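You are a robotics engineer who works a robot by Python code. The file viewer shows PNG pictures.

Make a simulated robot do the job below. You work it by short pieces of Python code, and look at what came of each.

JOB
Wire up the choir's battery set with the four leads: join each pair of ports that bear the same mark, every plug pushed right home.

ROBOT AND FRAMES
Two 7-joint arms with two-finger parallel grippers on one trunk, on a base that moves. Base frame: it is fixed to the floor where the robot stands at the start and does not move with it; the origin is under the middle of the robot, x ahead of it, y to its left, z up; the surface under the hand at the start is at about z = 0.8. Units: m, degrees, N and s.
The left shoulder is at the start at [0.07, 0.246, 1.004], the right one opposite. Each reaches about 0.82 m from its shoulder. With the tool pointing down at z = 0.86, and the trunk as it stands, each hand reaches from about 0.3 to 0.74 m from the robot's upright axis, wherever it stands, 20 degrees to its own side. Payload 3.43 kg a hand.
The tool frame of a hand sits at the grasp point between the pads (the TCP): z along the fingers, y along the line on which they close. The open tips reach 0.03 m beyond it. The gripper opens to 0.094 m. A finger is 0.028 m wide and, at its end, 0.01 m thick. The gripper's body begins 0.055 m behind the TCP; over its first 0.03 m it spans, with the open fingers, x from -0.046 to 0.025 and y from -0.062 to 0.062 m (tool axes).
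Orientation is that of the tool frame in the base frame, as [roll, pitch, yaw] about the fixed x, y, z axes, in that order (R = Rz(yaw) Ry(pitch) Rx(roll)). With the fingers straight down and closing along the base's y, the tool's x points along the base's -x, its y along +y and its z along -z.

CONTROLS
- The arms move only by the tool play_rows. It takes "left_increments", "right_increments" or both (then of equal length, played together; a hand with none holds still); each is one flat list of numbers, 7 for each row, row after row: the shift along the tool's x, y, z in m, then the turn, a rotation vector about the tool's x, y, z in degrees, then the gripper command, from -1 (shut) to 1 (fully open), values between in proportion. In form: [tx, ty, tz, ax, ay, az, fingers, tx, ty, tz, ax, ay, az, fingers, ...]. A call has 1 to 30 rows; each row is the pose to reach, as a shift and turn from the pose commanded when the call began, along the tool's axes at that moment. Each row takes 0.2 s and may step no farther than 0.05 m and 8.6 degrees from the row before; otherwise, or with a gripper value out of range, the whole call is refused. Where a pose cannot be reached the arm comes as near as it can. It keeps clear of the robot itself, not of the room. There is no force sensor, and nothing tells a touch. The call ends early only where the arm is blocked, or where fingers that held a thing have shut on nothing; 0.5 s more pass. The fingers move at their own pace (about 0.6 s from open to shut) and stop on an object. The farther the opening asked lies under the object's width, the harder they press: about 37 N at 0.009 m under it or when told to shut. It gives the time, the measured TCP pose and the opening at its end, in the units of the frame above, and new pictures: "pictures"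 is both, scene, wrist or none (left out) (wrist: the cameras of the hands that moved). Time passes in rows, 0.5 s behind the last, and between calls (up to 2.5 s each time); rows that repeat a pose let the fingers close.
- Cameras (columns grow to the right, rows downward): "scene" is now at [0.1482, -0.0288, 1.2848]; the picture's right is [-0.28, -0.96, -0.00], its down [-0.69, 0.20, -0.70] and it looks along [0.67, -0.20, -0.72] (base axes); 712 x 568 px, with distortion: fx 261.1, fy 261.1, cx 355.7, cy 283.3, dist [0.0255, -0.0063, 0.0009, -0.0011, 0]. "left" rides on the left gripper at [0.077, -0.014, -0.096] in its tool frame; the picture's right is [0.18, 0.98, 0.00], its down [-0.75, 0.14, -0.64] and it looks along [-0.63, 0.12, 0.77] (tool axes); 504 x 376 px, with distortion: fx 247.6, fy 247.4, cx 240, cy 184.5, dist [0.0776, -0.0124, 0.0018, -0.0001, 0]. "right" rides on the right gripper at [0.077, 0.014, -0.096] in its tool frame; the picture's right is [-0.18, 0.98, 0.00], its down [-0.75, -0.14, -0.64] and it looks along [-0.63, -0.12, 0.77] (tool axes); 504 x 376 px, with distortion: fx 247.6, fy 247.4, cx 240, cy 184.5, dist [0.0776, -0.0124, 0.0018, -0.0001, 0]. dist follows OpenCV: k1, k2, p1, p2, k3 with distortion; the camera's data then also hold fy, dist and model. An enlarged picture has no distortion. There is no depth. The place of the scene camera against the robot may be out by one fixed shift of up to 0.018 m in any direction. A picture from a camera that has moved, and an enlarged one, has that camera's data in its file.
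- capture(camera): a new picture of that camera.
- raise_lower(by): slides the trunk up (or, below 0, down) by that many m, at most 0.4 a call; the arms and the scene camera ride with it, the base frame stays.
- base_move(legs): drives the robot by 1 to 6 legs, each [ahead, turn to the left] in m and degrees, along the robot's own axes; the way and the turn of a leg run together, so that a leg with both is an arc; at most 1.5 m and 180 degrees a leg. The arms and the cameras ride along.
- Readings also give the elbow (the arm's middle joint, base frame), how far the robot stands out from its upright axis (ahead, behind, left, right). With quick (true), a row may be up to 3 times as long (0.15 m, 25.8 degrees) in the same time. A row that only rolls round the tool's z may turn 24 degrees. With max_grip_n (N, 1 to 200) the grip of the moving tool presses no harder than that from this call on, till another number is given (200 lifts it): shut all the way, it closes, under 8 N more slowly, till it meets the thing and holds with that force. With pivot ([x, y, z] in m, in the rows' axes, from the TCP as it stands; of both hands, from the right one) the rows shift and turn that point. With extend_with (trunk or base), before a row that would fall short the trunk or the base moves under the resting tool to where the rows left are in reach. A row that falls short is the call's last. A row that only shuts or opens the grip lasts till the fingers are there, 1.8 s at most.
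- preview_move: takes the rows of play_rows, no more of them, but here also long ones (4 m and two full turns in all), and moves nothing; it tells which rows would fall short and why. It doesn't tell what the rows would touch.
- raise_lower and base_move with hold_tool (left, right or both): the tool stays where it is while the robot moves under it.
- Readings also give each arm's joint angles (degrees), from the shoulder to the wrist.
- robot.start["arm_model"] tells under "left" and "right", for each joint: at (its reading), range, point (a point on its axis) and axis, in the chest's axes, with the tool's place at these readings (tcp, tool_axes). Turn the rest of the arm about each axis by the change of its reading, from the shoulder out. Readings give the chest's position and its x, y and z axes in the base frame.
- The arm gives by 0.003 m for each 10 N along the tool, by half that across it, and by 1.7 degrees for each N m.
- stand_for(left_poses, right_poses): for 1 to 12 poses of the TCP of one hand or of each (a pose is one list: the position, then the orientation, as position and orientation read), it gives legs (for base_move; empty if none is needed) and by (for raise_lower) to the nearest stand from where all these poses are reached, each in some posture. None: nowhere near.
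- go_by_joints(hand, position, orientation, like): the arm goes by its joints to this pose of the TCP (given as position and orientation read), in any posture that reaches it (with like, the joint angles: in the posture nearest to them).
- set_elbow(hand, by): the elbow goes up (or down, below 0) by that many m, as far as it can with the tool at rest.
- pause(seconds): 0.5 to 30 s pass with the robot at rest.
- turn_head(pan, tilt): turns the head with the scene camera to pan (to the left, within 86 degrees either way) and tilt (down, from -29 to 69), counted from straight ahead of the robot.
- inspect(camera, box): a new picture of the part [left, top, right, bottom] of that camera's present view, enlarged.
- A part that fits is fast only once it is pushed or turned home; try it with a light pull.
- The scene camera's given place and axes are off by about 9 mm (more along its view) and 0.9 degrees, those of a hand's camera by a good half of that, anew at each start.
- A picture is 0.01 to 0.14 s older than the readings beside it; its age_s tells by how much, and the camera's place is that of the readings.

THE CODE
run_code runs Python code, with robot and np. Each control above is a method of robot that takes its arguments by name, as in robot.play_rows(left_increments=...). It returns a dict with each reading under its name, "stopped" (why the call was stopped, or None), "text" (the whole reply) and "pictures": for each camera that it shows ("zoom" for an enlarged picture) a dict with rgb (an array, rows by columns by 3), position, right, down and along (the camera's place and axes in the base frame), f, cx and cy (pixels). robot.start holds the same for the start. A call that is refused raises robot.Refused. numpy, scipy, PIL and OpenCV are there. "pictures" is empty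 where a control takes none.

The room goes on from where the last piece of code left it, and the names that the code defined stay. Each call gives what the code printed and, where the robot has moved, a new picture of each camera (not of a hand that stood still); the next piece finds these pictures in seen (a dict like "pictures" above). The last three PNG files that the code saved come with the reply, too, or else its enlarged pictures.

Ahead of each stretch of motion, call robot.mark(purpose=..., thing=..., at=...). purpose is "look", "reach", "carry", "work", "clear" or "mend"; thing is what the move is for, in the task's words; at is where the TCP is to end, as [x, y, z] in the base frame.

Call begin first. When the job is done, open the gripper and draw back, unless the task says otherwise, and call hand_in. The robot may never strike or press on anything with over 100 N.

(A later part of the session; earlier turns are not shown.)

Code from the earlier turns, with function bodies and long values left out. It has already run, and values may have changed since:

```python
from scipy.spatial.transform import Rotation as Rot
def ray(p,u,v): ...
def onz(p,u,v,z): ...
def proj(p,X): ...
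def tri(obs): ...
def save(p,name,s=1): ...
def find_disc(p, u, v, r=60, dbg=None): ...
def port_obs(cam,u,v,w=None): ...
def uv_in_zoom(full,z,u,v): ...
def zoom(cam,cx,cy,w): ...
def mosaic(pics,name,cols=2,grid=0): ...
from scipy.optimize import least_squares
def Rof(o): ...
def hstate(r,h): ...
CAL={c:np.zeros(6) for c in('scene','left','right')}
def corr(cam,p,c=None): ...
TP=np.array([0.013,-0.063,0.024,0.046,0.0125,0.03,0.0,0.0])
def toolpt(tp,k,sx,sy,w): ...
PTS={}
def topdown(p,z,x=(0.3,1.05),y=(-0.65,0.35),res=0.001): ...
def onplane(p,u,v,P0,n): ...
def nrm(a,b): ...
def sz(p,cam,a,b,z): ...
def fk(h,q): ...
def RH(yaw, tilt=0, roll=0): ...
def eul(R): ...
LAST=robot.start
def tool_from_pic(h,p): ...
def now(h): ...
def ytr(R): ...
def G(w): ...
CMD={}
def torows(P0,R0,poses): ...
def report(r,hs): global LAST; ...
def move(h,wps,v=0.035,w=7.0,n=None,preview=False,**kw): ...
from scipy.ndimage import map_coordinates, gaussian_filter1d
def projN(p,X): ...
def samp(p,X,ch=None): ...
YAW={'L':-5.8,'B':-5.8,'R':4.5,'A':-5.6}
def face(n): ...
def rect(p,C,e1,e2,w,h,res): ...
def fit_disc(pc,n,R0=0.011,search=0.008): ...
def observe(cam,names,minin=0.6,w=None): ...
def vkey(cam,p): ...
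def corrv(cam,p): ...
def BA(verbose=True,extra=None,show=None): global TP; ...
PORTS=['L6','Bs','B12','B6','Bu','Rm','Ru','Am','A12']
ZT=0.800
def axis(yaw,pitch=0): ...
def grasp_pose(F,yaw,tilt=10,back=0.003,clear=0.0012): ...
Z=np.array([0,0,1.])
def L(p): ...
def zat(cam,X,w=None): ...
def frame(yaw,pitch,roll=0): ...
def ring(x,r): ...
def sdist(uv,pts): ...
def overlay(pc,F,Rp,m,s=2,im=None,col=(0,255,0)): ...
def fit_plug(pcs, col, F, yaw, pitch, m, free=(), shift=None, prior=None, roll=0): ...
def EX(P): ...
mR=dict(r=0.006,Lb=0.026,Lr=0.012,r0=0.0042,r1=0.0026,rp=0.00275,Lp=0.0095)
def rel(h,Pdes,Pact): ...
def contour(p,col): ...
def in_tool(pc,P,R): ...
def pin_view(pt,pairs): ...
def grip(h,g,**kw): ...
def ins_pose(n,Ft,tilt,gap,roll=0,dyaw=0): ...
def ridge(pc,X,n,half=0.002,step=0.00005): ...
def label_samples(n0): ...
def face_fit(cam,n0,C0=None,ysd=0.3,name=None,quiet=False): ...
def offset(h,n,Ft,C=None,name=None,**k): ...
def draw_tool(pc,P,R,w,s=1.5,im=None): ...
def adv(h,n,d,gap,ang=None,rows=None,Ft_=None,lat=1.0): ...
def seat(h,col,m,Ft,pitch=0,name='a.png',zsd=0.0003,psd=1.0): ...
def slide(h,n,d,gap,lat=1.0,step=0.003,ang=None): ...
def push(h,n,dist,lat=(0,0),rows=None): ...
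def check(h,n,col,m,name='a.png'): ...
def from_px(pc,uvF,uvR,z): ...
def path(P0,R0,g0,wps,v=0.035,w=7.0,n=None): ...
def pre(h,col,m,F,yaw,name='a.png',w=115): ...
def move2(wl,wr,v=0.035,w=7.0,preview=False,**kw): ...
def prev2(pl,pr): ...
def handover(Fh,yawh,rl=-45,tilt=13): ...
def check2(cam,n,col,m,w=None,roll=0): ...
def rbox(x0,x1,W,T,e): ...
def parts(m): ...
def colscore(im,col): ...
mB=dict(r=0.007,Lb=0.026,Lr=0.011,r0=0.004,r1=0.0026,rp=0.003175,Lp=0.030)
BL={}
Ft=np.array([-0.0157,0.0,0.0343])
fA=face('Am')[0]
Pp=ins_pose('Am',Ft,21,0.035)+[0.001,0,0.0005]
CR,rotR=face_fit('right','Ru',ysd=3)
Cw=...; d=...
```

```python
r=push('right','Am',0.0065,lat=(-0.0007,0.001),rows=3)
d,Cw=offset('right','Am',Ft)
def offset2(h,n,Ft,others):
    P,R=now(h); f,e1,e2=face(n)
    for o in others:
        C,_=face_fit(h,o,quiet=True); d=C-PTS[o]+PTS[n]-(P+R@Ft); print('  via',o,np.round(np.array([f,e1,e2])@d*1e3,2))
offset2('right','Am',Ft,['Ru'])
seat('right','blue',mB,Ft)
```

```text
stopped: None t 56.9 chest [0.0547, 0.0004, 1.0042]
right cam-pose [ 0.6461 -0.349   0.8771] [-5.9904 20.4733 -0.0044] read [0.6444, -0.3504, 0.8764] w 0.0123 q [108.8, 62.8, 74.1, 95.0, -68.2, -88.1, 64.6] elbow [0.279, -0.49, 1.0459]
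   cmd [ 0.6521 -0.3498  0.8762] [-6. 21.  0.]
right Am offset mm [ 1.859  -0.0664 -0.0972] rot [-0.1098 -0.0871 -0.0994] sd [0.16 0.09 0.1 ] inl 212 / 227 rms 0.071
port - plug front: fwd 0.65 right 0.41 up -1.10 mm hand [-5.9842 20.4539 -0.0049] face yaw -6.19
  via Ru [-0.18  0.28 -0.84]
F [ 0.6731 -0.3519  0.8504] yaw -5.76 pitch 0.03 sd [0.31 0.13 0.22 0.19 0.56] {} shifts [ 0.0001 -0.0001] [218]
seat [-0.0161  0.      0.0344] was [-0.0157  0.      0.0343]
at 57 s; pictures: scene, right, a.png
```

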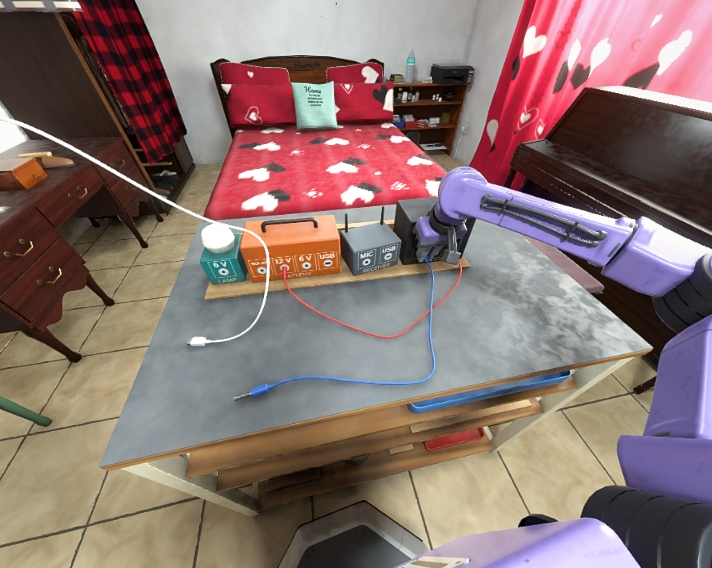

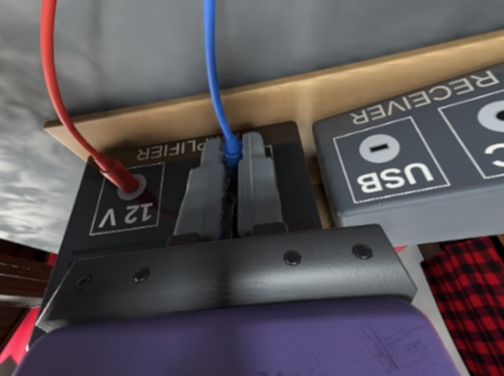

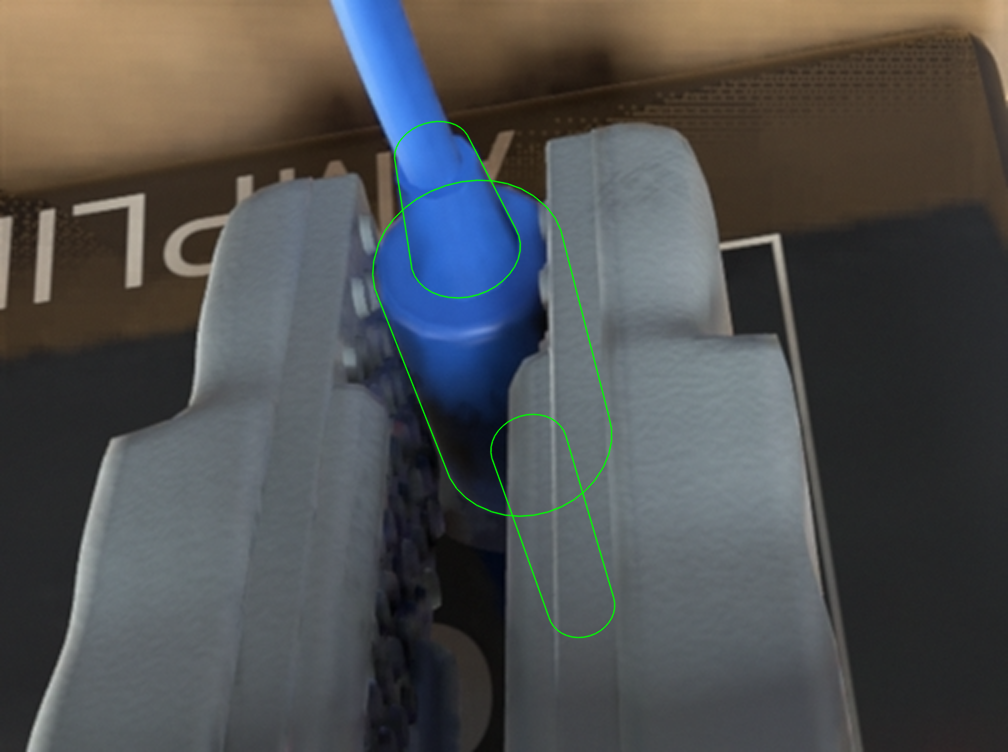

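```python
def finish(h,n,d,col,m,extra=0.0012,what='',openw=0.03,roll=0):
    f=face(n)[0]; g0=d@f
    if extra:
        push(h,n,extra,rows=1); d,Cw=offset(h,n,Ft)
        if g0-d@f>0.0005: print('STILL MOVING'); return d
        g0=d@f
    over=(CMD[h][0]-(now(h)[0]+np.array(LAST[h+'_position']))/2)@f
    push(h,n,-(over+0.0015),rows=3); d,Cw=offset(h,n,Ft)
    if d@f-g0>0.0006: print('CAME LOOSE'); return d
    robot.mark(purpose='clear',thing=what,at=L(CMD[h][0]-f*0.03+0.03*Z))
    grip(h,G(openw)); save(check2(h,n,col,m,roll=roll),'a.png',1.4); return d
d=finish('right','Am',d,'blue',mB,what='blue plug in amplifier MIC')
zs=zat('scene',BL['b2'][0]-[0,0.01,0],60); pc=corr('scene',zs)
F1,y1,p,_=fit_plug([pc],'blue',*BL['b2'],0,mB,prior=lambda F,y,p:[p/0.1,(F[2]-0.807)/0.0001]); save(overlay(pc,F1,frame(y1,0),mB,s=1),'b.png')
```

```text
stopped: None t 57.7 chest [0.0552, -0.0009, 1.0037]
right cam-pose [ 0.6452 -0.3501  0.8763] [-6.0201 20.4426 -0.0009] read [0.6445, -0.3503, 0.8765] w 0.0123 q [108.8, 62.5, 74.0, 94.7, -68.0, -88.3, 64.6] elbow [0.2815, -0.4891, 1.0482]
   cmd [ 0.6533 -0.35    0.8762] [-6. 21.  0.]
right Am offset mm [ 1.2057 -1.3341 -0.9566] rot [-0.0739 -0.1651 -0.2145] sd [0.17 0.09 0.1 ] inl 209 / 224 rms 0.068
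port - plug front: fwd 0.95 right 0.57 up -1.23 mm hand [-6.0201 20.4426 -0.0009] face yaw -6.31
stopped: None t 58.6 chest [0.0583, -0.0003, 1.0042]
right cam-pose [ 0.6452 -0.3483  0.8762] [-6.1942 21.4573  0.0203] read [0.6442, -0.35, 0.8755] w 0.0123 q [109.3, 63.8, 73.8, 96.8, -69.5, -87.6, 65.7] elbow [0.2781, -0.4895, 1.0476]
   cmd [ 0.6435 -0.3489  0.8762] [-6. 21.  0.]
right Am offset mm [ 1.8996  0.0751 -0.3922] rot [-0.0239 -0.1813 -0.167 ] sd [0.18 0.1  0.1 ] inl 212 / 228 rms 0.070
port - plug front: fwd 1.18 right 0.80 up -0.95 mm hand [-6.1974 21.4703  0.0227] face yaw -6.26
stopped: None t 59.2 chest [0.0582, 0.0, 1.0042]
right cam-pose [ 0.6445 -0.3485  0.8744] [-6.2911 20.9005 -0.0192] read [0.6432, -0.3483, 0.8739] w 0.0302 q [109.3, 63.6, 73.7, 96.6, -69.0, -87.8, 65.7] elbow [0.2781, -0.4895, 1.0476]
   cmd [ 0.6435 -0.3489  0.8762] [-6. 21.  0.]
F [ 0.6733 -0.3534  0.8485] yaw -6.82 pitch 0.11 sd [0.22 0.06 0.09 0.16 0.46] {} shifts [ 0.0019 -0.0005] [373]
   right Am gap -0.32 right 0.20 up 0.02
F [0.4422 0.0807 0.807 ] yaw 94.13 pitch -0.00 sd [0.07 0.04 0.1  0.13 0.1 ] {} shifts [0. 0.] [289]
at 59 s; pictures: scene, right, left, a.png, b.png
```

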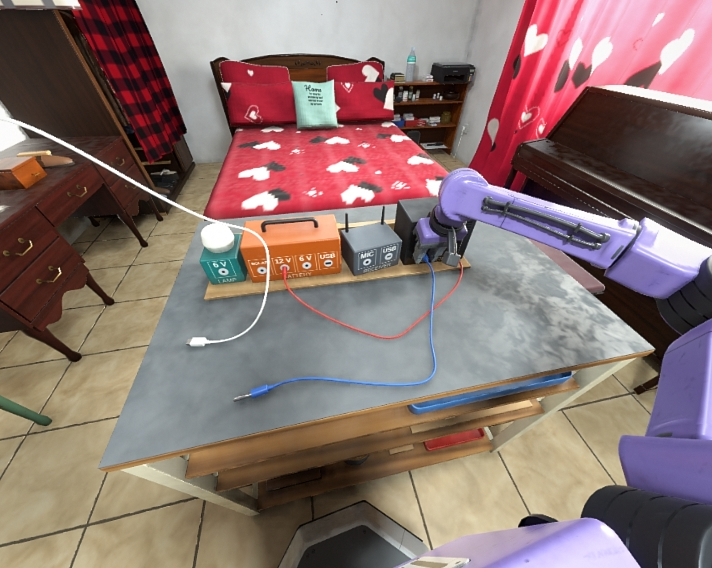

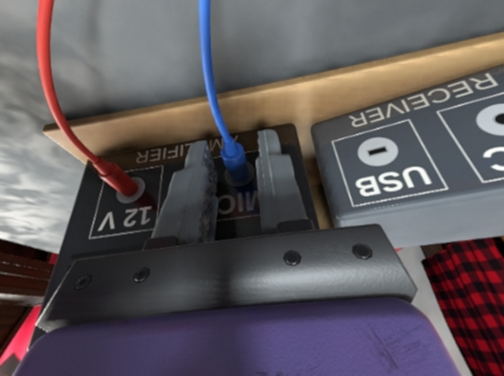

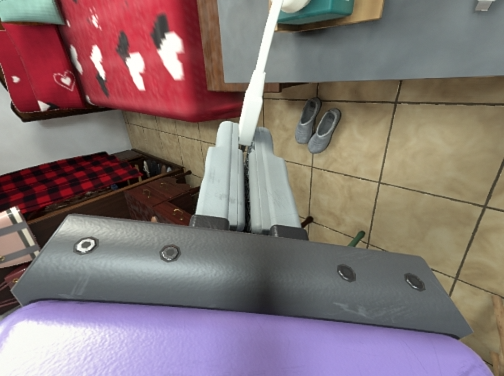

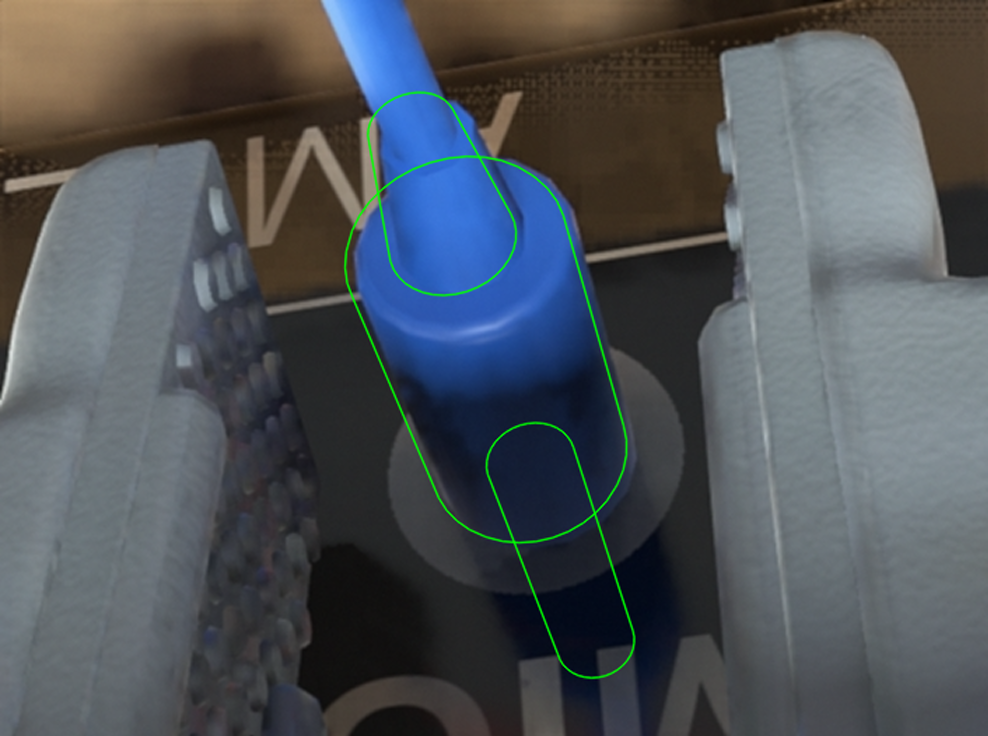

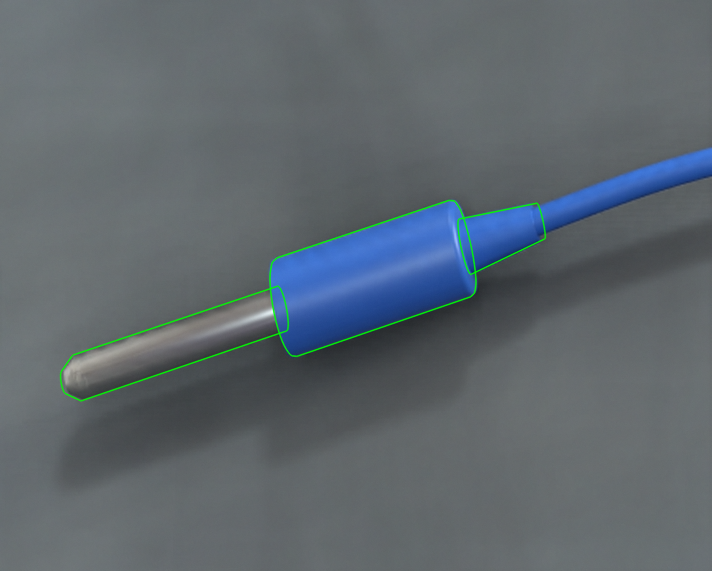

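```python
Pg=grasp_pose(F1,y1,tilt=14,back=0.0035,clear=0.0008); P0=CMD['right'][0]
robot.mark(purpose='reach',thing='blue lead, second plug',at=L(Pg))
r=move('right',[(P0-fA*0.012+0.026*Z,(-6,21,0),G(0.03)),(np.array([0.53,-0.24,0.93]),(30,18,0),G(0.03)),(Pg-axis(y1)*0.06+0.06*Z,(y1-10,14,0),G(0.03)),(Pg+0.018*Z-axis(y1)*0.005,(y1,14,0),G(0.03))])
def descend(h,col,m,F1,y1,tilt,back=0.0035,openw=0.026):
    F2,y2,_=pre(h,col,m,F1,y1); Pn,Rn=now(h)
    move(h,[(rel(h,grasp_pose(F2,y2,tilt=tilt,back=back,clear=F2[2]-ZT-m['r']+0.0005),Pn),(y2,tilt,0),G(openw))],v=0.012)
    F3,y3,Ft=pre(h,col,m,F2,y2); Pn,Rn=now(h); fc=Pn+Rn@[-0.0138,0,0.03]; rc=Pn+Rn@[0.0138,0,0.03]
    if 0.002<(F3-fc)@axis(y3)<back+0.003 and rc[2]-F3[2]+m['r']<0.0016:
        grip(h,-1); Ft[1]=0; seat(h,col,m,Ft,psd=0.3,zsd=0.0002)
    else: print('NOT CLOSED')
    return Ft
Ft=descend('right','blue',mB,F1,y1,14)
```

```text
stopped: None t 63.6 chest [0.0582, 0.0009, 1.0065]
right cam-pose [0.4446 0.0522 0.8511] [93.8872 13.8047  0.3027] read [0.4452, 0.0524, 0.8502] w 0.0302 q [99.8, 21.8, 85.9, 109.8, -54.3, -86.7, 18.5] elbow [0.4063, -0.3254, 1.0511]
   cmd [0.4443 0.0517 0.8512] [94.1328 14.      0.    ]
F [0.4422 0.0806 0.8076] yaw 94.38 pitch 0.03 sd [0.05 0.26 0.26 0.1  0.1 ] {} shifts [0.     0.0002] [265]
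F in tool [-0.0173  0.0003  0.049 ] ahead of corner 8.0 rear corner over table 18.1
stopped: None t 64.9 chest [0.0587, 0.0005, 1.0029]
right cam-pose [0.4431 0.0585 0.8334] [94.3744 14.2156  0.1689] read [0.4426, 0.0564, 0.8336] w 0.0273 q [97.5, 21.1, 85.4, 109.7, -57.6, -85.2, 18.1] elbow [0.4048, -0.3231, 1.0392]
   cmd [0.4437 0.056  0.8337] [94.3752 14.      0.    ]
F [0.4412 0.0821 0.8073] yaw 94.55 pitch 0.03 sd [0.04 0.23 0.19 0.1  0.1 ] {} shifts [0.     0.0001] [276]
F in tool [-0.0165  0.      0.0312] ahead of corner 2.9 rear corner over table 0.7
stopped: None t 65.5 chest [0.0587, 0.0004, 1.0029]
right cam-pose [0.4434 0.0585 0.8333] [94.4383 14.2077  0.1808] read [0.4428, 0.0564, 0.8335] w 0.0121 q [97.5, 21.1, 85.4, 109.7, -57.5, -85.2, 18.0] elbow [0.4048, -0.3231, 1.0392]
   cmd [0.4437 0.056  0.8337] [94.3752 14.      0.    ]
F [0.4414 0.0821 0.8073] yaw 94.35 pitch 0.11 sd [0.09 0.18 0.15 0.16 0.25] {} shifts [-0.      0.0002] [219]
seat [-0.0166  0.0001  0.0311] was [-0.0165  0.      0.0312]
at 66 s; pictures: scene, right, a.png
```

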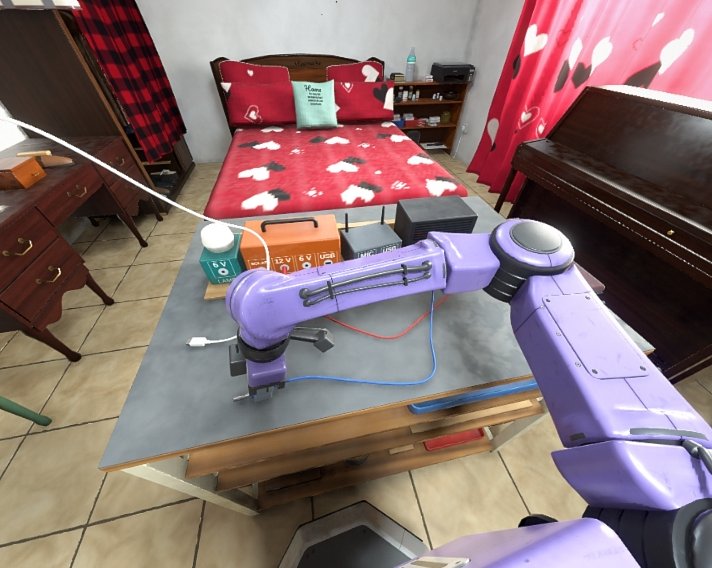

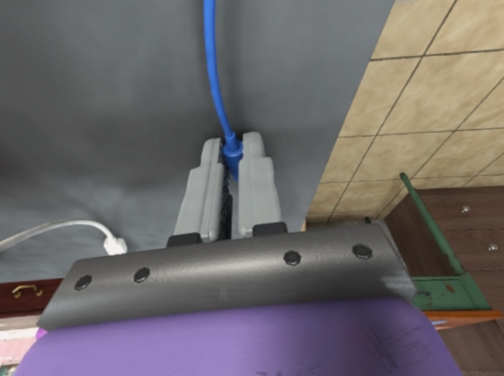

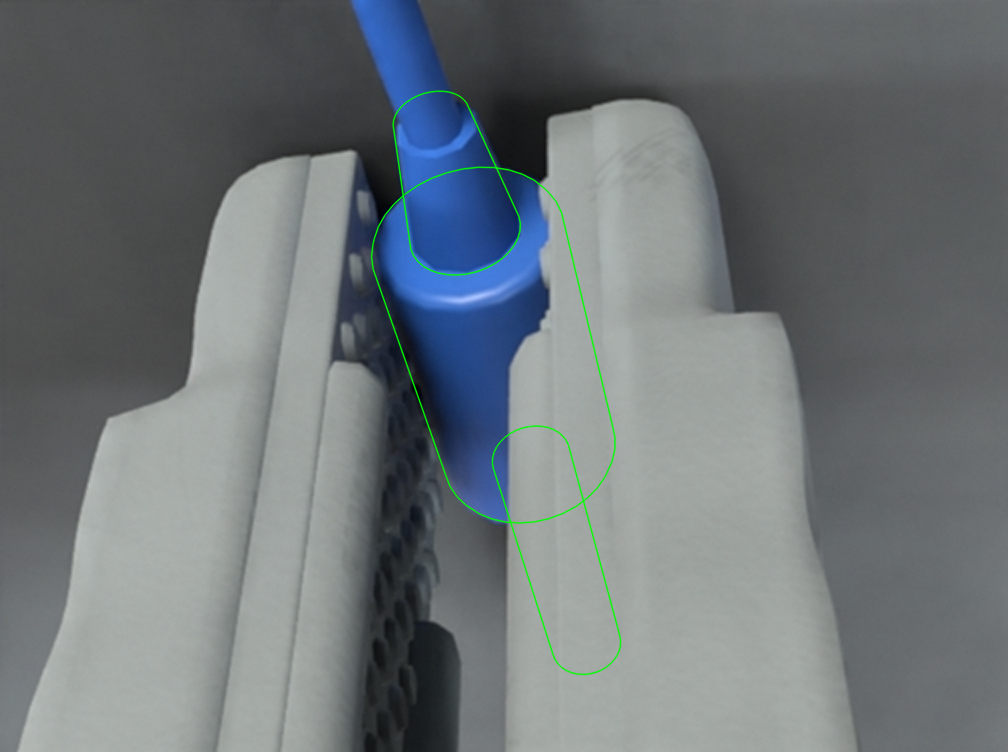

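```python
fR=face('Rm')[0]
Pp=ins_pose('Rm',Ft,14,0.035)+[0.001,0,0.0003]
robot.mark(purpose='carry',thing='blue lead, second plug to receiver MIC',at=L(Pp))
r=move('right',[(np.array([0.445,0.035,0.875]),(92,14,0),-1),(np.array([0.48,-0.1,0.93]),(55,14,0),-1),(Pp-fR*0.03+0.01*Z+[0,0.004,0],(9,14,0),-1),(Pp,(5.7,14,0),-1)])
seat('right','blue',mB,Ft)
d,Cw=offset('right','Rm',Ft); offset2('right','Rm',Ft,['Bu','Am'])
save(zat('scene',Cw-fR*0.02,70),'c.png')
```

```text
stopped: None t 69.3 chest [0.0587, 0.0004, 1.0032]
right cam-pose [ 0.6186 -0.2096  0.8767] [ 5.5392 13.9264 -0.0499] read [0.6179, -0.2104, 0.877] w 0.0121 q [113.1, 48.4, 70.4, 99.7, -58.5, -90.2, 70.8] elbow [0.3278, -0.4436, 1.0778]
   cmd [ 0.6177 -0.2099  0.876 ] [ 5.7 14.   0. ]
F [ 0.6427 -0.2071  0.8504] yaw 6.15 pitch 1.43 sd [0.28 0.06 0.21 0.12 0.43] {} shifts [ 0.0002 -0.0001] [370]
seat [-0.0172  0.0002  0.0313] was [-0.0165  0.      0.0312]
right Rm offset mm [ 2.8525 -1.2232 -1.9196] rot [-0.0385 -0.1194 -0.0898] sd [0.24 0.1  0.12] inl 195 / 203 rms 0.060
port - plug front: fwd 35.86 right 1.49 up -2.90 mm hand [ 5.5392 13.9264 -0.0499] face yaw 5.52
  via Bu [34.29  0.04 -1.31]
  via Am [34.92  1.15 -2.03]
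at 69 s; pictures: scene, right, a.png, c.png
```

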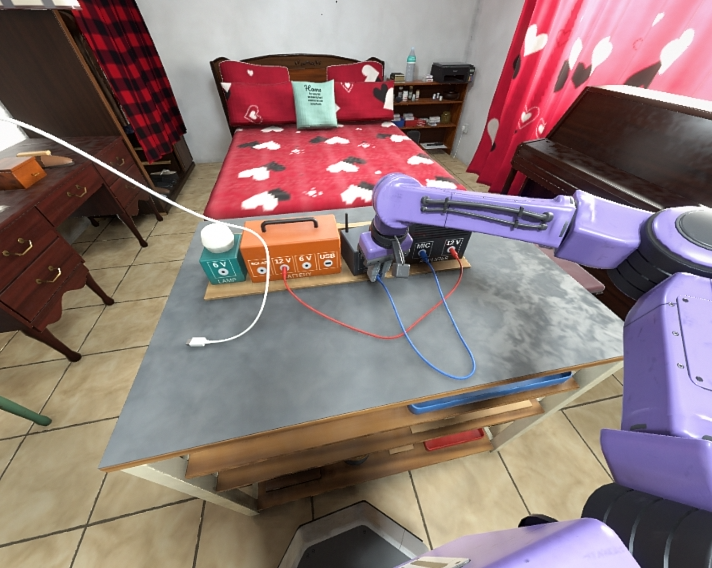

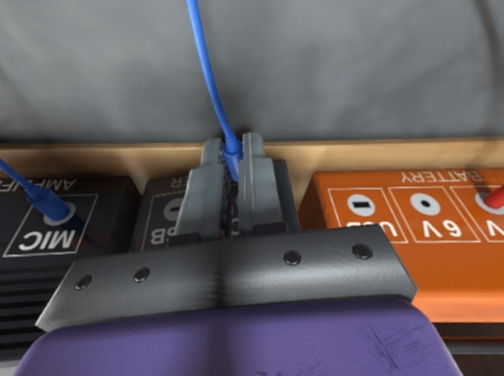

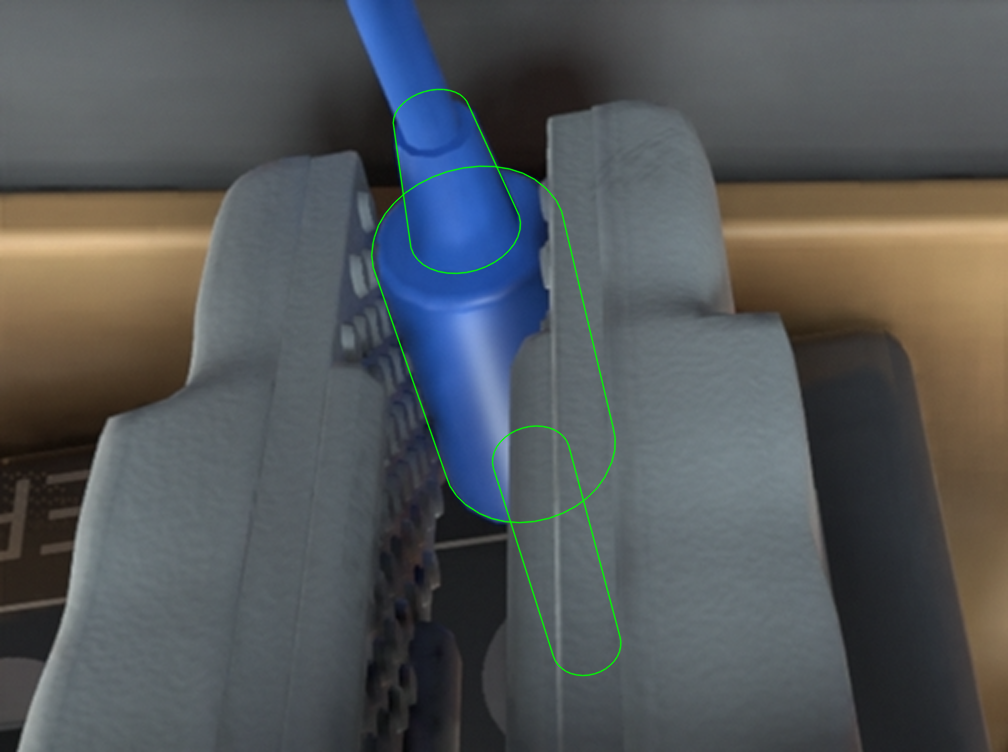

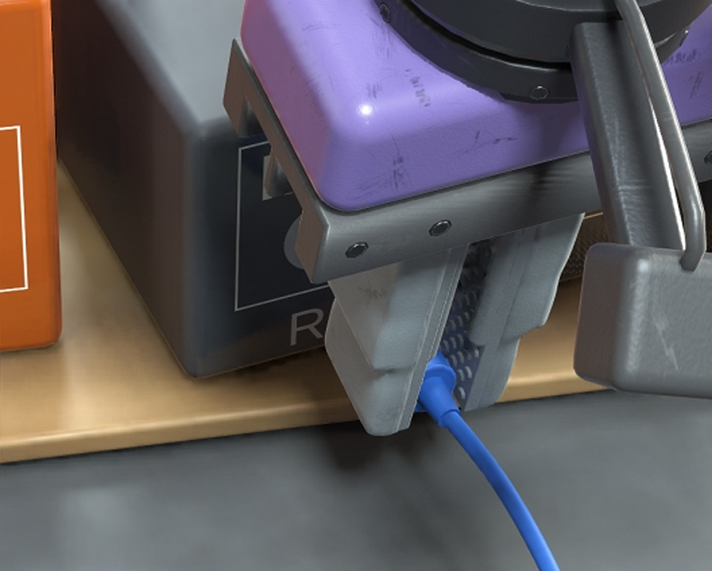

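```python
observe('right',['Bu','B6'])
def EX(P):
    r=[]
    zs=[P[n][2] for n in PORTS if n in P]
    r+=[(z-np.mean(zs))/0.0001 for z in zs]
    for a,b,c in(('Bs','B12','B6'),('B12','B6','Bu')): r+=list((P[a]+P[c]-2*P[b])/0.0001)
    for a,b,l in(('Bs','Bu',0.156),('Rm','Ru',0.06),('Am','A12',0.08)): r.append((np.linalg.norm(P[a]-P[b])-l)/0.00005)
    r+=[((P['r2r'][2]+P['r2t'][2])/2-0.806)/0.001]
    return r
CALold={k:v.copy() for k,v in CAL.items()}; TPold=TP.copy()
s=BA(extra=EX,show='LBRA')
for d_,(a,b) in dict(A=('Am','A12'),B=('Bs','Bu'),R=('Rm','Ru')).items():
    n=nrm(a,b); YAW[d_]=np.degrees(np.arctan2(n[1],n[0])); print(d_,YAW[d_])
YAW['L']=YAW['B']
def all_fit(cam,n0,name=None):
    full=robot.capture(camera=cam)['pictures'][cam]; fc=corr(cam,full); H,Wd=full['rgb'].shape[:2]
    X,N,T,W=label_samples('L6'); C0=PTS[n0]; pics={}
    for n in PORTS:
        f,e1,e2=face(n); Xw=PTS[n]+X@np.array([e1,e2])
        if ((Xw-fc['position'])@fc['along']).min()<0.02: continue
        uv=projN(fc,Xw); k=(uv[:,0]>0)&(uv[:,0]<Wd)&(uv[:,1]>0)&(uv[:,1]<(H if cam=='scene' else 290))
        if k.sum()<10 or np.degrees(np.arccos((PTS[n]-fc['position'])@fc['along']/np.linalg.norm(PTS[n]-fc['position'])))>60: continue
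        lo,hi=uv[k].min(0),uv[k].max(0)
        pics[n]=corr(cam,zoom(cam,*(lo+hi)/2,min(300,max(Wd/6,hi[0]-lo[0]+20,(hi[1]-lo[1]+20)*Wd/H))))
    x=np.zeros(6)
    for it,half in enumerate((0.004,0.002,0.0015)):
        Rr=Rot.from_rotvec(x[3:]); D=[];Q0=[];N0=[];F0=[];NM=[]
        for n,pc in pics.items():
            f,e1,e2=face(n); E=np.array([e1,e2])
            for ty in(0,1):
                X0=PTS[n]+X[T==ty]@E-C0; n0_=N[T==ty]@E; Xw=C0+x[:3]+Rr.apply(X0); Nw=Rr.apply(n0_)
                if ty==0: t,ok=ridge(pc,Xw,Nw,half)
                else:
                    tt=np.arange(-half,half,0.00005); S=samp(pc,Xw[:,None]+tt[None,:,None]*Nw[:,None])[...,2]; bad=np.isnan(S).any(1); S=np.nan_to_num(S)
                    k=(-gaussian_filter1d(S,4,axis=1,order=1)).argmax(1); kk=np.clip(k,14,len(tt)-15); i=np.arange(len(k)); ok=(~bad)&(k==kk)&(S[i,kk-14]-S[i,kk+14]>20); t=tt[k]
                D.append((Xw+t[:,None]*Nw-pc['position'])[ok]);Q0.append(X0[ok]);N0.append(n0_[ok]);F0.append(np.tile(f,(ok.sum(),1)));NM+=[n]*ok.sum()
        D,Q0,N0,F0=map(np.vstack,(D,Q0,N0,F0)); NM=np.array(NM)
        def raw(x):
            Ri=Rot.from_rotvec(-x[3:]); o=Ri.apply(fc['position']-C0-x[:3]); Dd=Ri.apply(D)
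            return ((o+Dd*(((Q0-o)*F0).sum(1)/(Dd*F0).sum(1))[:,None]-Q0)*N0).sum(1)
        for sc_ in ((0.001,0.0004) if it==0 else (0.0002,)):
            def res(x):
                d=raw(x)/sc_; return np.r_[np.sign(d)*np.sqrt(np.log1p(d*d))*0.7,x[3:]/np.radians([0.15,0.2,0.2]),x[:3]/0.003]
            x=least_squares(res,x,x_scale=0.001).x
    d=raw(x); inl=np.abs(d)<0.0004
    print(cam,'all: offset',x[:3]*1e3,'rot',np.degrees(x[3:]),{n:(int((inl&(NM==n)).sum()),round(float(np.sqrt(np.mean(d[inl&(NM==n)]**2))*1e3),2)) for n in pics if (inl&(NM==n)).any()})
    return C0+x[:3],np.degrees(x[3:])
def offset(h,n,Ft,**k):
    Cw,rot=all_fit(h,n); P,R=now(h); f,e1,e2=face(n); d=Cw-(P+R@Ft)
    print('port - plug front: fwd %.2f right %.2f up %.2f mm'%(d@f*1e3,d@e1*1e3,d@e2*1e3),'hand',ytr(Rot.from_rotvec(-rot,degrees=True).as_matrix()@R),'face yaw %.2f'%YAW[n[0]])
    return d,Cw
F_,_,_=seat('right','blue',mB,Ft,psd=0.2)
d,Cw=offset('right','Rm',Ft)
```

```text
right Bu [-0.0557 -0.5239  0.4036] r 10.55 inl 1.00 
right B6 [-0.0781 -0.734   0.4654] r 10.53 inl 1.00 
scene [ 1.78  9.63 18.82] [ 0.98  0.78 -0.15] sd [0.92 1.27 0.92] [0.14 0.1  0.08]
left [-0.83  2.79 -0.74] [ 0.02  0.01 -0.04] sd [0.2  0.52 0.7 ] [0.12 0.1  0.07]
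right [  3.18  -1.04 -10.78] [ 0.18 -0.31  0.12] sd [0.19 0.53 0.74] [0.12 0.08 0.07]
A12 [ 0.6633 -0.4322  0.8495] [0.7 0.5 0.7]
Am [ 0.6718 -0.3526  0.8495] [0.7 0.5 0.7]
B12 [ 0.7088 -0.0086  0.8495] [0.7 0.5 0.7]
B6 [ 0.7033 -0.0603  0.8495] [0.7 0.5 0.7]
Bs [0.7143 0.0431 0.8495] [0.8 0.5 0.7]
Bu [ 0.6977 -0.112   0.8495] [0.7 0.4 0.7]
L6 [0.7336 0.1286 0.8495] [0.8 0.5 0.7]
Rm [ 0.6755 -0.2044  0.8495] [0.7 0.4 0.7]
Ru [ 0.6814 -0.2641  0.8494] [0.7 0.4 0.7]
TP [ 0.0241 -0.064   0.0216  0.0394  0.0137  0.03    0.0008  0.    ] rms 0.40 max 3.9 view rms 0.2640330172911554 0.0221627040402966
A -6.091864753852308
B -6.115027450795116
R 5.608682074028816
F [ 0.6421 -0.2072  0.8506] yaw 5.86 pitch 0.15 sd [0.22 0.06 0.21 0.1  0.19] {} shifts [0.0002 0.0003] [371]
seat [-0.0167  0.0002  0.031 ] was [-0.0165  0.      0.0312]
right all: offset [ 0.3861  0.1122 -0.3656] rot [ 0.0862 -0.2029  0.0188] {'B12': (134, 0.07), 'B6': (236, 0.06), 'Bu': (194, 0.06), 'Rm': (20, 0.12), 'Ru': (106, 0.27), 'Am': (203, 0.13)}
port - plug front: fwd 33.98 right 0.21 up -1.27 mm hand [ 5.5207 13.7161 -0.1162] face yaw 5.61
at 69 s; pictures: a.png
```

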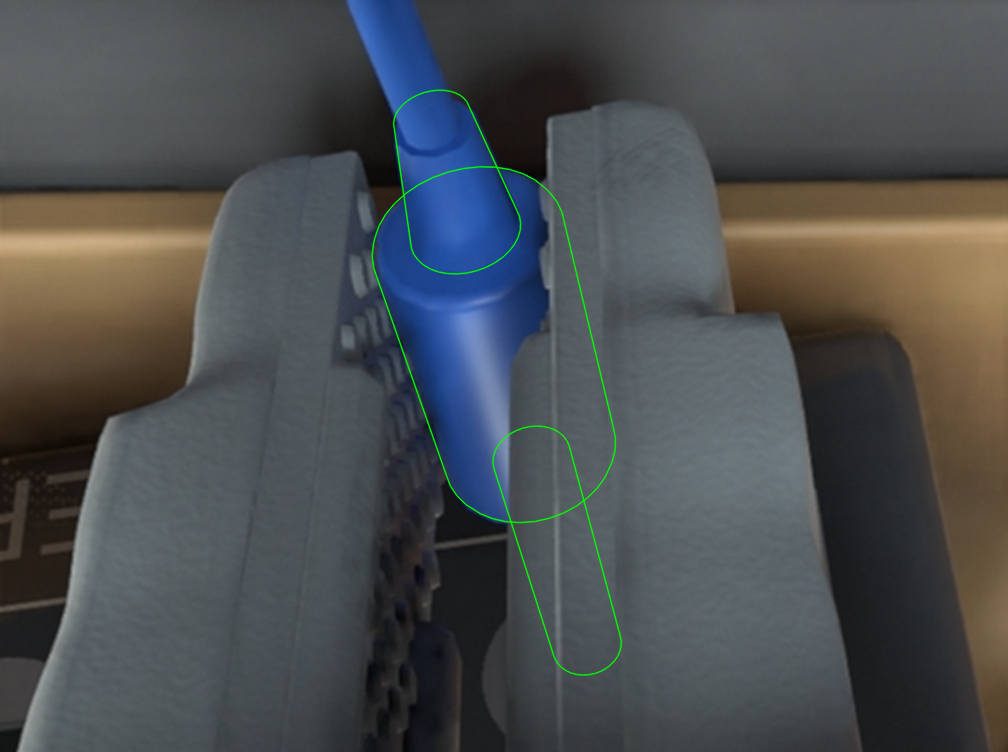

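```python
robot.mark(purpose='work',thing='push blue plug home in receiver MIC',at=L(CMD['right'][0]+d))
r=slide('right','Rm',d,0.024,lat=0.75)
d,Cw=offset('right','Rm',Ft)
if d@fR<0.0268:
    r=push('right','Rm',0.024,rows=6)
    d,Cw=offset('right','Rm',Ft)
seat('right','blue',mB,Ft)
```

```text
stopped: None t 70.7 chest [0.0589, 0.0009, 1.0036]
right cam-pose [ 0.6269 -0.2095  0.875 ] [ 5.6915 14.1031 -0.1477] read [0.6272, -0.2095, 0.8756] w 0.0121 q [111.6, 47.4, 71.7, 97.5, -58.9, -90.3, 69.9] elbow [0.3344, -0.4413, 1.077]
   cmd [ 0.6277 -0.2091  0.875 ] [ 5.7 14.   0. ]
right all: offset [-0.1284 -0.506  -0.5102] rot [-0.0647 -0.1169 -0.0194] {'B12': (120, 0.06), 'B6': (236, 0.05), 'Bu': (201, 0.05), 'Rm': (27, 0.22), 'Ru': (147, 0.06), 'Am': (191, 0.1)}
port - plug front: fwd 25.09 right 0.15 up 0.18 mm hand [ 5.7111 13.9932 -0.0717] face yaw 5.61
stopped: None t 72.4 chest [0.0577, -0.0004, 1.0036]
right cam-pose [ 0.6513 -0.2047  0.877 ] [ 5.4377 14.0235 -0.0942] read [0.6506, -0.2064, 0.8743] w 0.0121 q [110.4, 43.2, 71.6, 90.5, -57.7, -89.6, 66.8] elbow [0.3451, -0.4245, 1.0745]
   cmd [ 0.6516 -0.2067  0.875 ] [ 5.7 14.   0. ]
right all: offset [0.6774 0.6372 1.8512] rot [-0.1576 -0.2685 -0.0016] {'B12': (67, 0.1), 'B6': (232, 0.05), 'Bu': (227, 0.06), 'Ru': (13, 0.21), 'Am': (136, 0.09)}
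port - plug front: fwd 1.12 right 1.40 up 0.72 mm hand [ 5.4394 13.7735  0.0878] face yaw 5.61
F [ 0.6741 -0.2019  0.8503] yaw 5.94 pitch -0.49 sd [0.3  0.07 0.23 0.13 0.54] {} shifts [ 0.0002 -0.0001] [312]
seat [-0.0157  0.0007  0.0313] was [-0.0165  0.      0.0312]
at 72 s; pictures: scene, right, a.png
```

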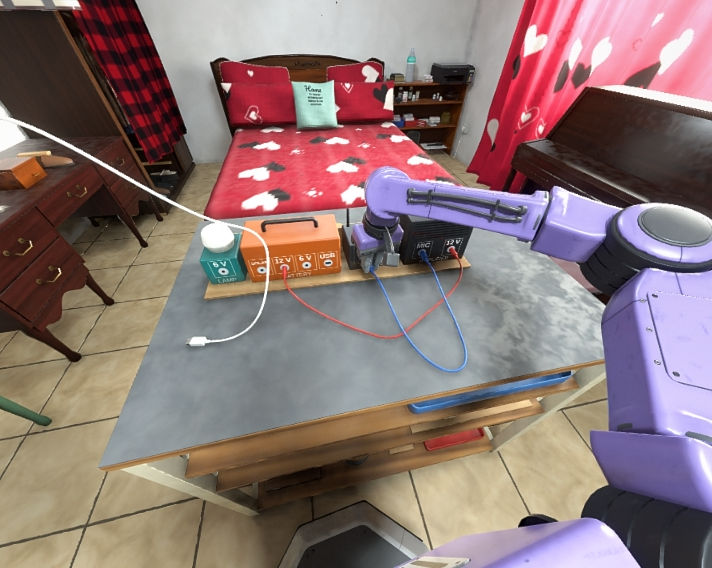

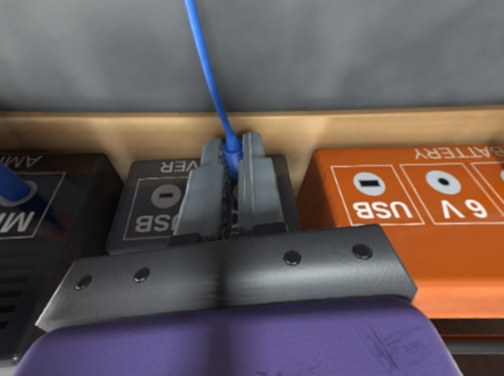

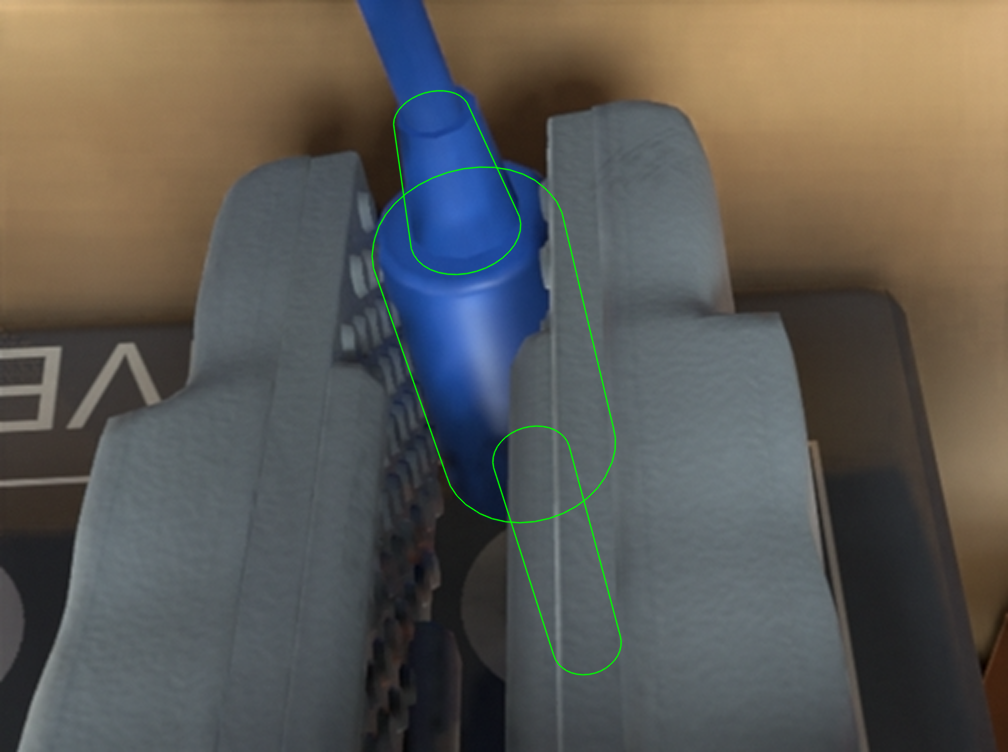

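```python
PTS0={k:v.copy() for k,v in PTS.items()}; YAW0=dict(YAW)
zr_=zoom('right',205,200,220); save(zr_,'a.png',2)
zs=zat('scene',PTS['Rm']+[0.03,0,0],90); save(zs,'b.png',1.4)
```

```text
at 72 s; pictures: a.png, b.png
```

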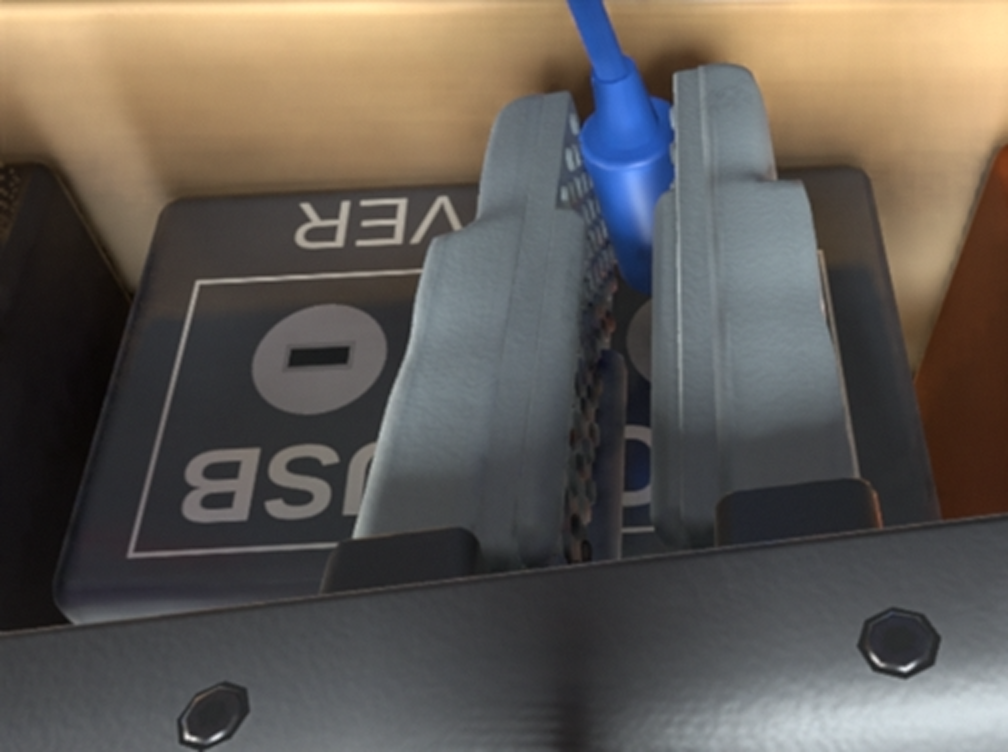

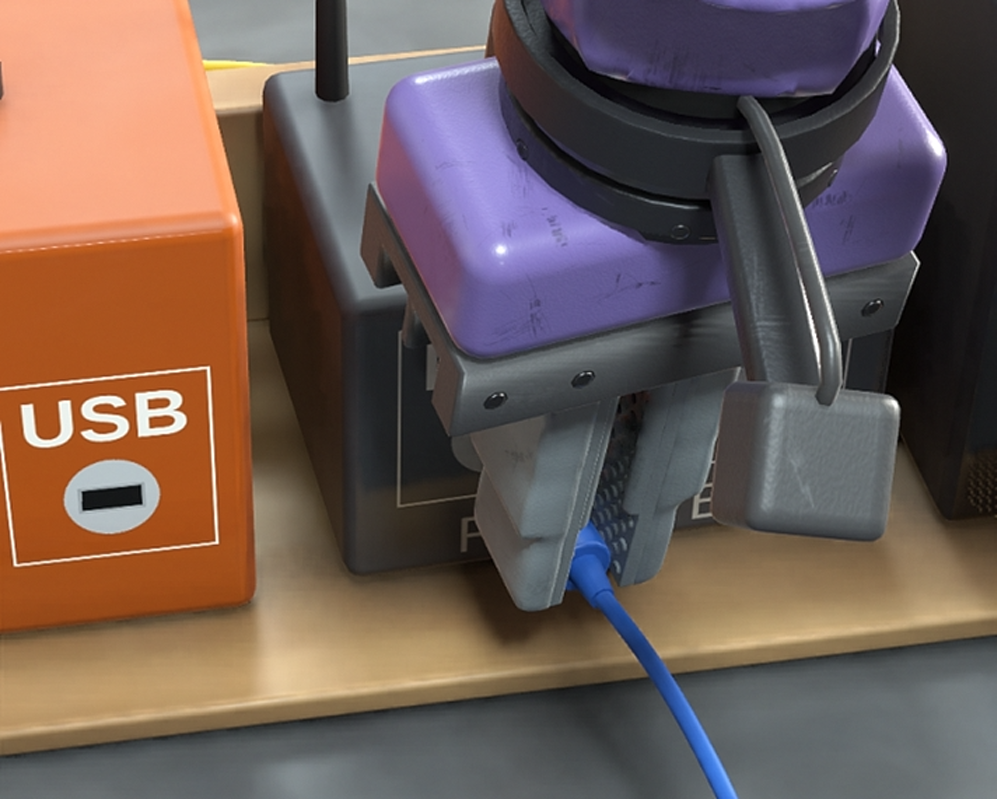

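```python
_PORTS=list(PORTS)
def anchored(cam,skip='R'):
    # view of cam corrected by the labels of the unmoved devices
    global PORTS
    PORTS=[n for n in _PORTS if n[0] not in skip]
    try: C,rot=all_fit(cam,'Bu')
    finally: PORTS=list(_PORTS)
    Ri=Rot.from_rotvec(-rot,degrees=True).as_matrix()
    def fix(p):
        q=corr(cam,p); q['position']=PTS['Bu']+Ri@(q['position']-C)
        for k in('right','down','along'): q[k]=Ri@q[k]
        return q
    return fix,(lambda X:PTS['Bu']+Ri@(X-C)),Ri
fixR,toW,Ri=anchored('right'); fixS,_,_=anchored('scene')
pr=fixR(zr_); ps=fixS(zs); zp=0.8495
a=onz(pr,196/2,283/2,zp-0.0168); a2=onz(pr,130/2,555/2,zp+0.033); b=onz(pr,821/2,252/2,zp-0.0168); c=onz(pr,319/2,357/2,zp)
b2=onz(ps,398/1.4,506/1.4,zp-0.0168); b3=onz(ps,399/1.4,333/1.4,zp+0.033)
print(a,a2,b,b2,b3,c)
t=(b+b2)/2-(a+a2)/2; yR=np.degrees(np.arctan2(-t[0],t[1])); print('yaw',yR,np.linalg.norm(t[:2]))
Pn,Rn=now('right'); Fw=toW(Pn+Rn@Ft); print('plug front',Fw)
print('rail foot',onz(ps,260/1.4,320/1.4,0.812),'rec back-left foot',onz(ps,270/1.4,330/1.4,0.812),'front-left foot',onz(ps,347/1.4,572/1.4,0.812),'back-left top',onz(ps,266/1.4,77/1.4,0.888),'bat corner',onz(ps,252/1.4,601/1.4,0.812))
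```

```text
right all: offset [0.6731 0.6313 1.6018] rot [-0.153  -0.2704  0.0023] {'B12': (67, 0.09), 'B6': (232, 0.06), 'Bu': (227, 0.07), 'Am': (136, 0.09)}
scene all: offset [ 0.6137  0.1488 -0.5435] rot [-0.014  -0.1036  0.0322] {'L6': (236, 0.1), 'Bs': (218, 0.09), 'B12': (215, 0.1), 'B6': (236, 0.1), 'Bu': (236, 0.1), 'Am': (204, 0.12), 'A12': (209, 0.1)}
[ 0.6893 -0.2834  0.8327] [ 0.6889 -0.2829  0.8825] [ 0.6963 -0.1776  0.8327] [ 0.6959 -0.1778  0.8327] [ 0.6954 -0.1775  0.8825] [ 0.6905 -0.2603  0.8495]
yaw -3.7858858028815177 0.10571808959887188
plug front [ 0.6743 -0.2031  0.8489]
rail foot [ 0.7997 -0.1713  0.812 ] rec back-left foot [ 0.7948 -0.1727  0.812 ] front-left foot [ 0.6995 -0.1665  0.812 ] back-left top [ 0.7933 -0.1733  0.888 ] bat corner [ 0.6959 -0.1426  0.812 ]
at 72 s; pictures: 616_zoom.png, 617_zoom.png, 618_zoom.png
```

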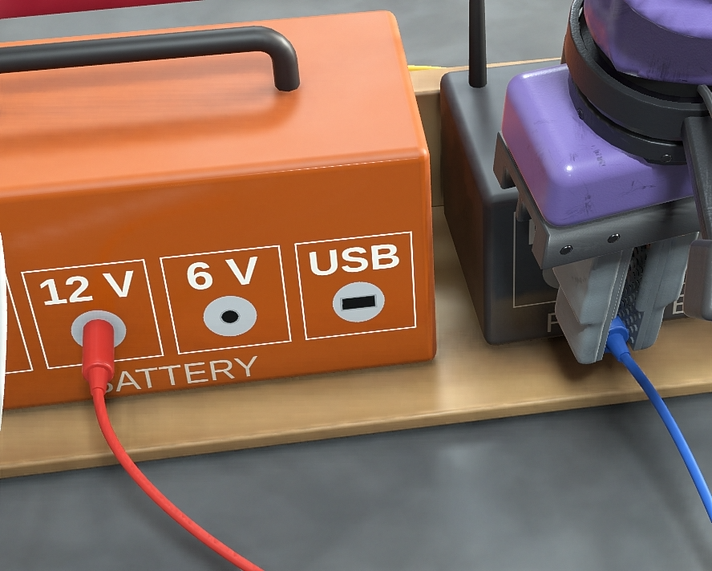

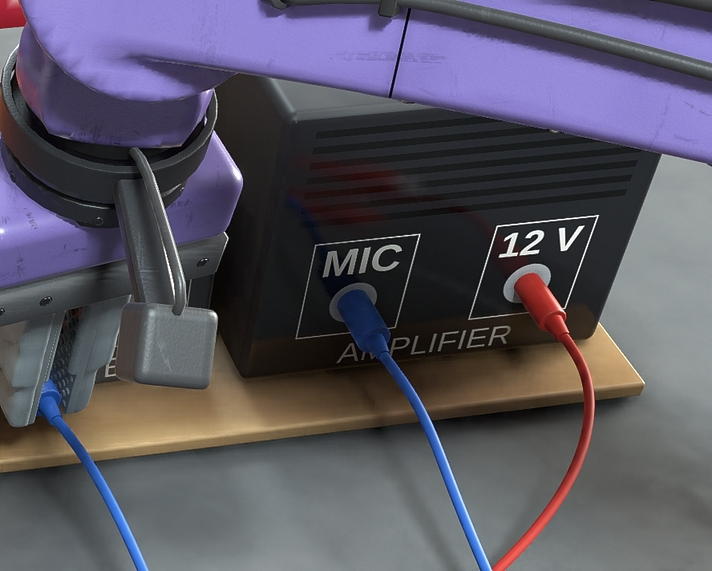

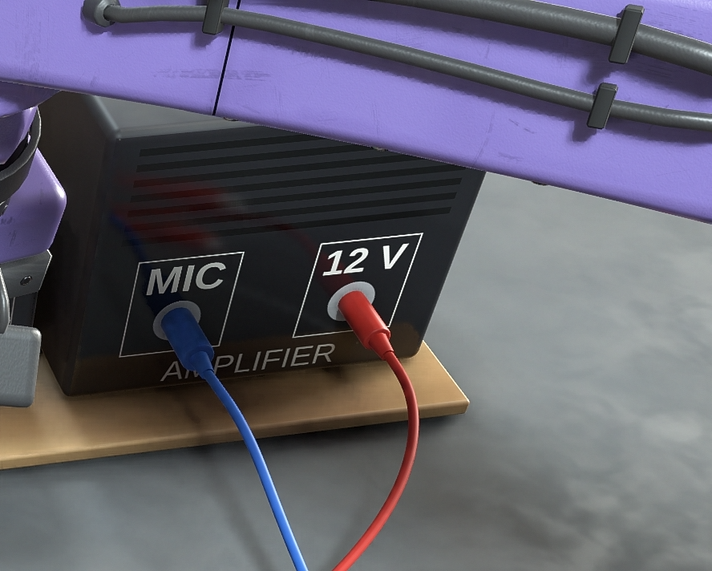

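```python
YAW['R']=yR; PTS['Ru']=c.copy(); PTS['Rm']=c-face('Rm')[1]*0.06
def refresh_R(h='right'):
    fix,toW,Ri=anchored(h)
    C,rot=face_fit(h,'Ru',toW(PTS['Ru'])*-1+2*PTS['Ru'],ysd=3,quiet=True)
    Cw=toW(C); o=toW(corr(h,robot.capture(camera=h)['pictures'][h])['position']); Cw2=o+(Cw-o)*(0.8495-o[2])/(Cw[2]-o[2])
    yaw=YAW['R']+rot[2]+Rot.from_matrix(Ri).as_rotvec(degrees=True)[2]
    print('Ru',Cw,'on height',Cw2,'yaw',yaw)
    YAW['R']=yaw; PTS['Ru']=Cw2; PTS['Rm']=Cw2-face('Rm')[1]*0.06
    P,R=now(h); return toW(P),Ri@R
P0,R0=CMD['right']; Qt=Ft+R0.T@axis(5.7)*0.0245
ps_=[(P0+R0@Qt-RH(y,14)@Qt+axis(-4)*0.003*k/4,RH(y,14),-1) for k,y in enumerate((3.7,0.5,-2.8,-5.2),1)]
r=robot.play_rows(right_increments=torows(P0,R0,ps_)); CMD['right']=ps_[-1][:2]; report(r,['right'])
Pw_,Rw_=refresh_R(); print(np.array(face('Rm'))@(PTS['Rm']-Pw_-Rw_@Ft)*1e3)
seat('right','blue',mB,Ft,psd=2); save(zat('scene',PTS['Rm']+[0.03,0,0],90),'b.png',1.4)
```

```text
stopped: None t 73.6 chest [0.0585, 0.0007, 1.0046]
right cam-pose [ 0.6535 -0.1964  0.8747] [-5.1699 14.1101  0.0806] read [0.6539, -0.1976, 0.8746] w 0.0121 q [111.4, 40.4, 70.0, 89.7, -58.2, -90.3, 79.5] elbow [0.3556, -0.4138, 1.0826]
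   cmd [ 0.6545 -0.1978  0.875 ] [-5.2 14.  -0. ]
right all: offset [-0.4117  0.7005 -0.2033] rot [ 0.0421 -0.2144 -0.0019] {'B6': (177, 0.05), 'Bu': (236, 0.05), 'Am': (189, 0.1)}
Ru [ 0.6918 -0.2608  0.8494] on height [ 0.6916 -0.2607  0.8495] yaw -6.042995158712172
[20.5596 -0.3509  0.7035]
F [ 0.6768 -0.1982  0.8483] yaw -5.07 pitch 0.75 sd [0.3  0.14 0.24 0.19 0.65] {} shifts [ 0. -0.] [225]
seat [-0.0161  0.0003  0.0313] was [-0.0165  0.      0.0312]
at 74 s; pictures: scene, right, a.png, b.png
```

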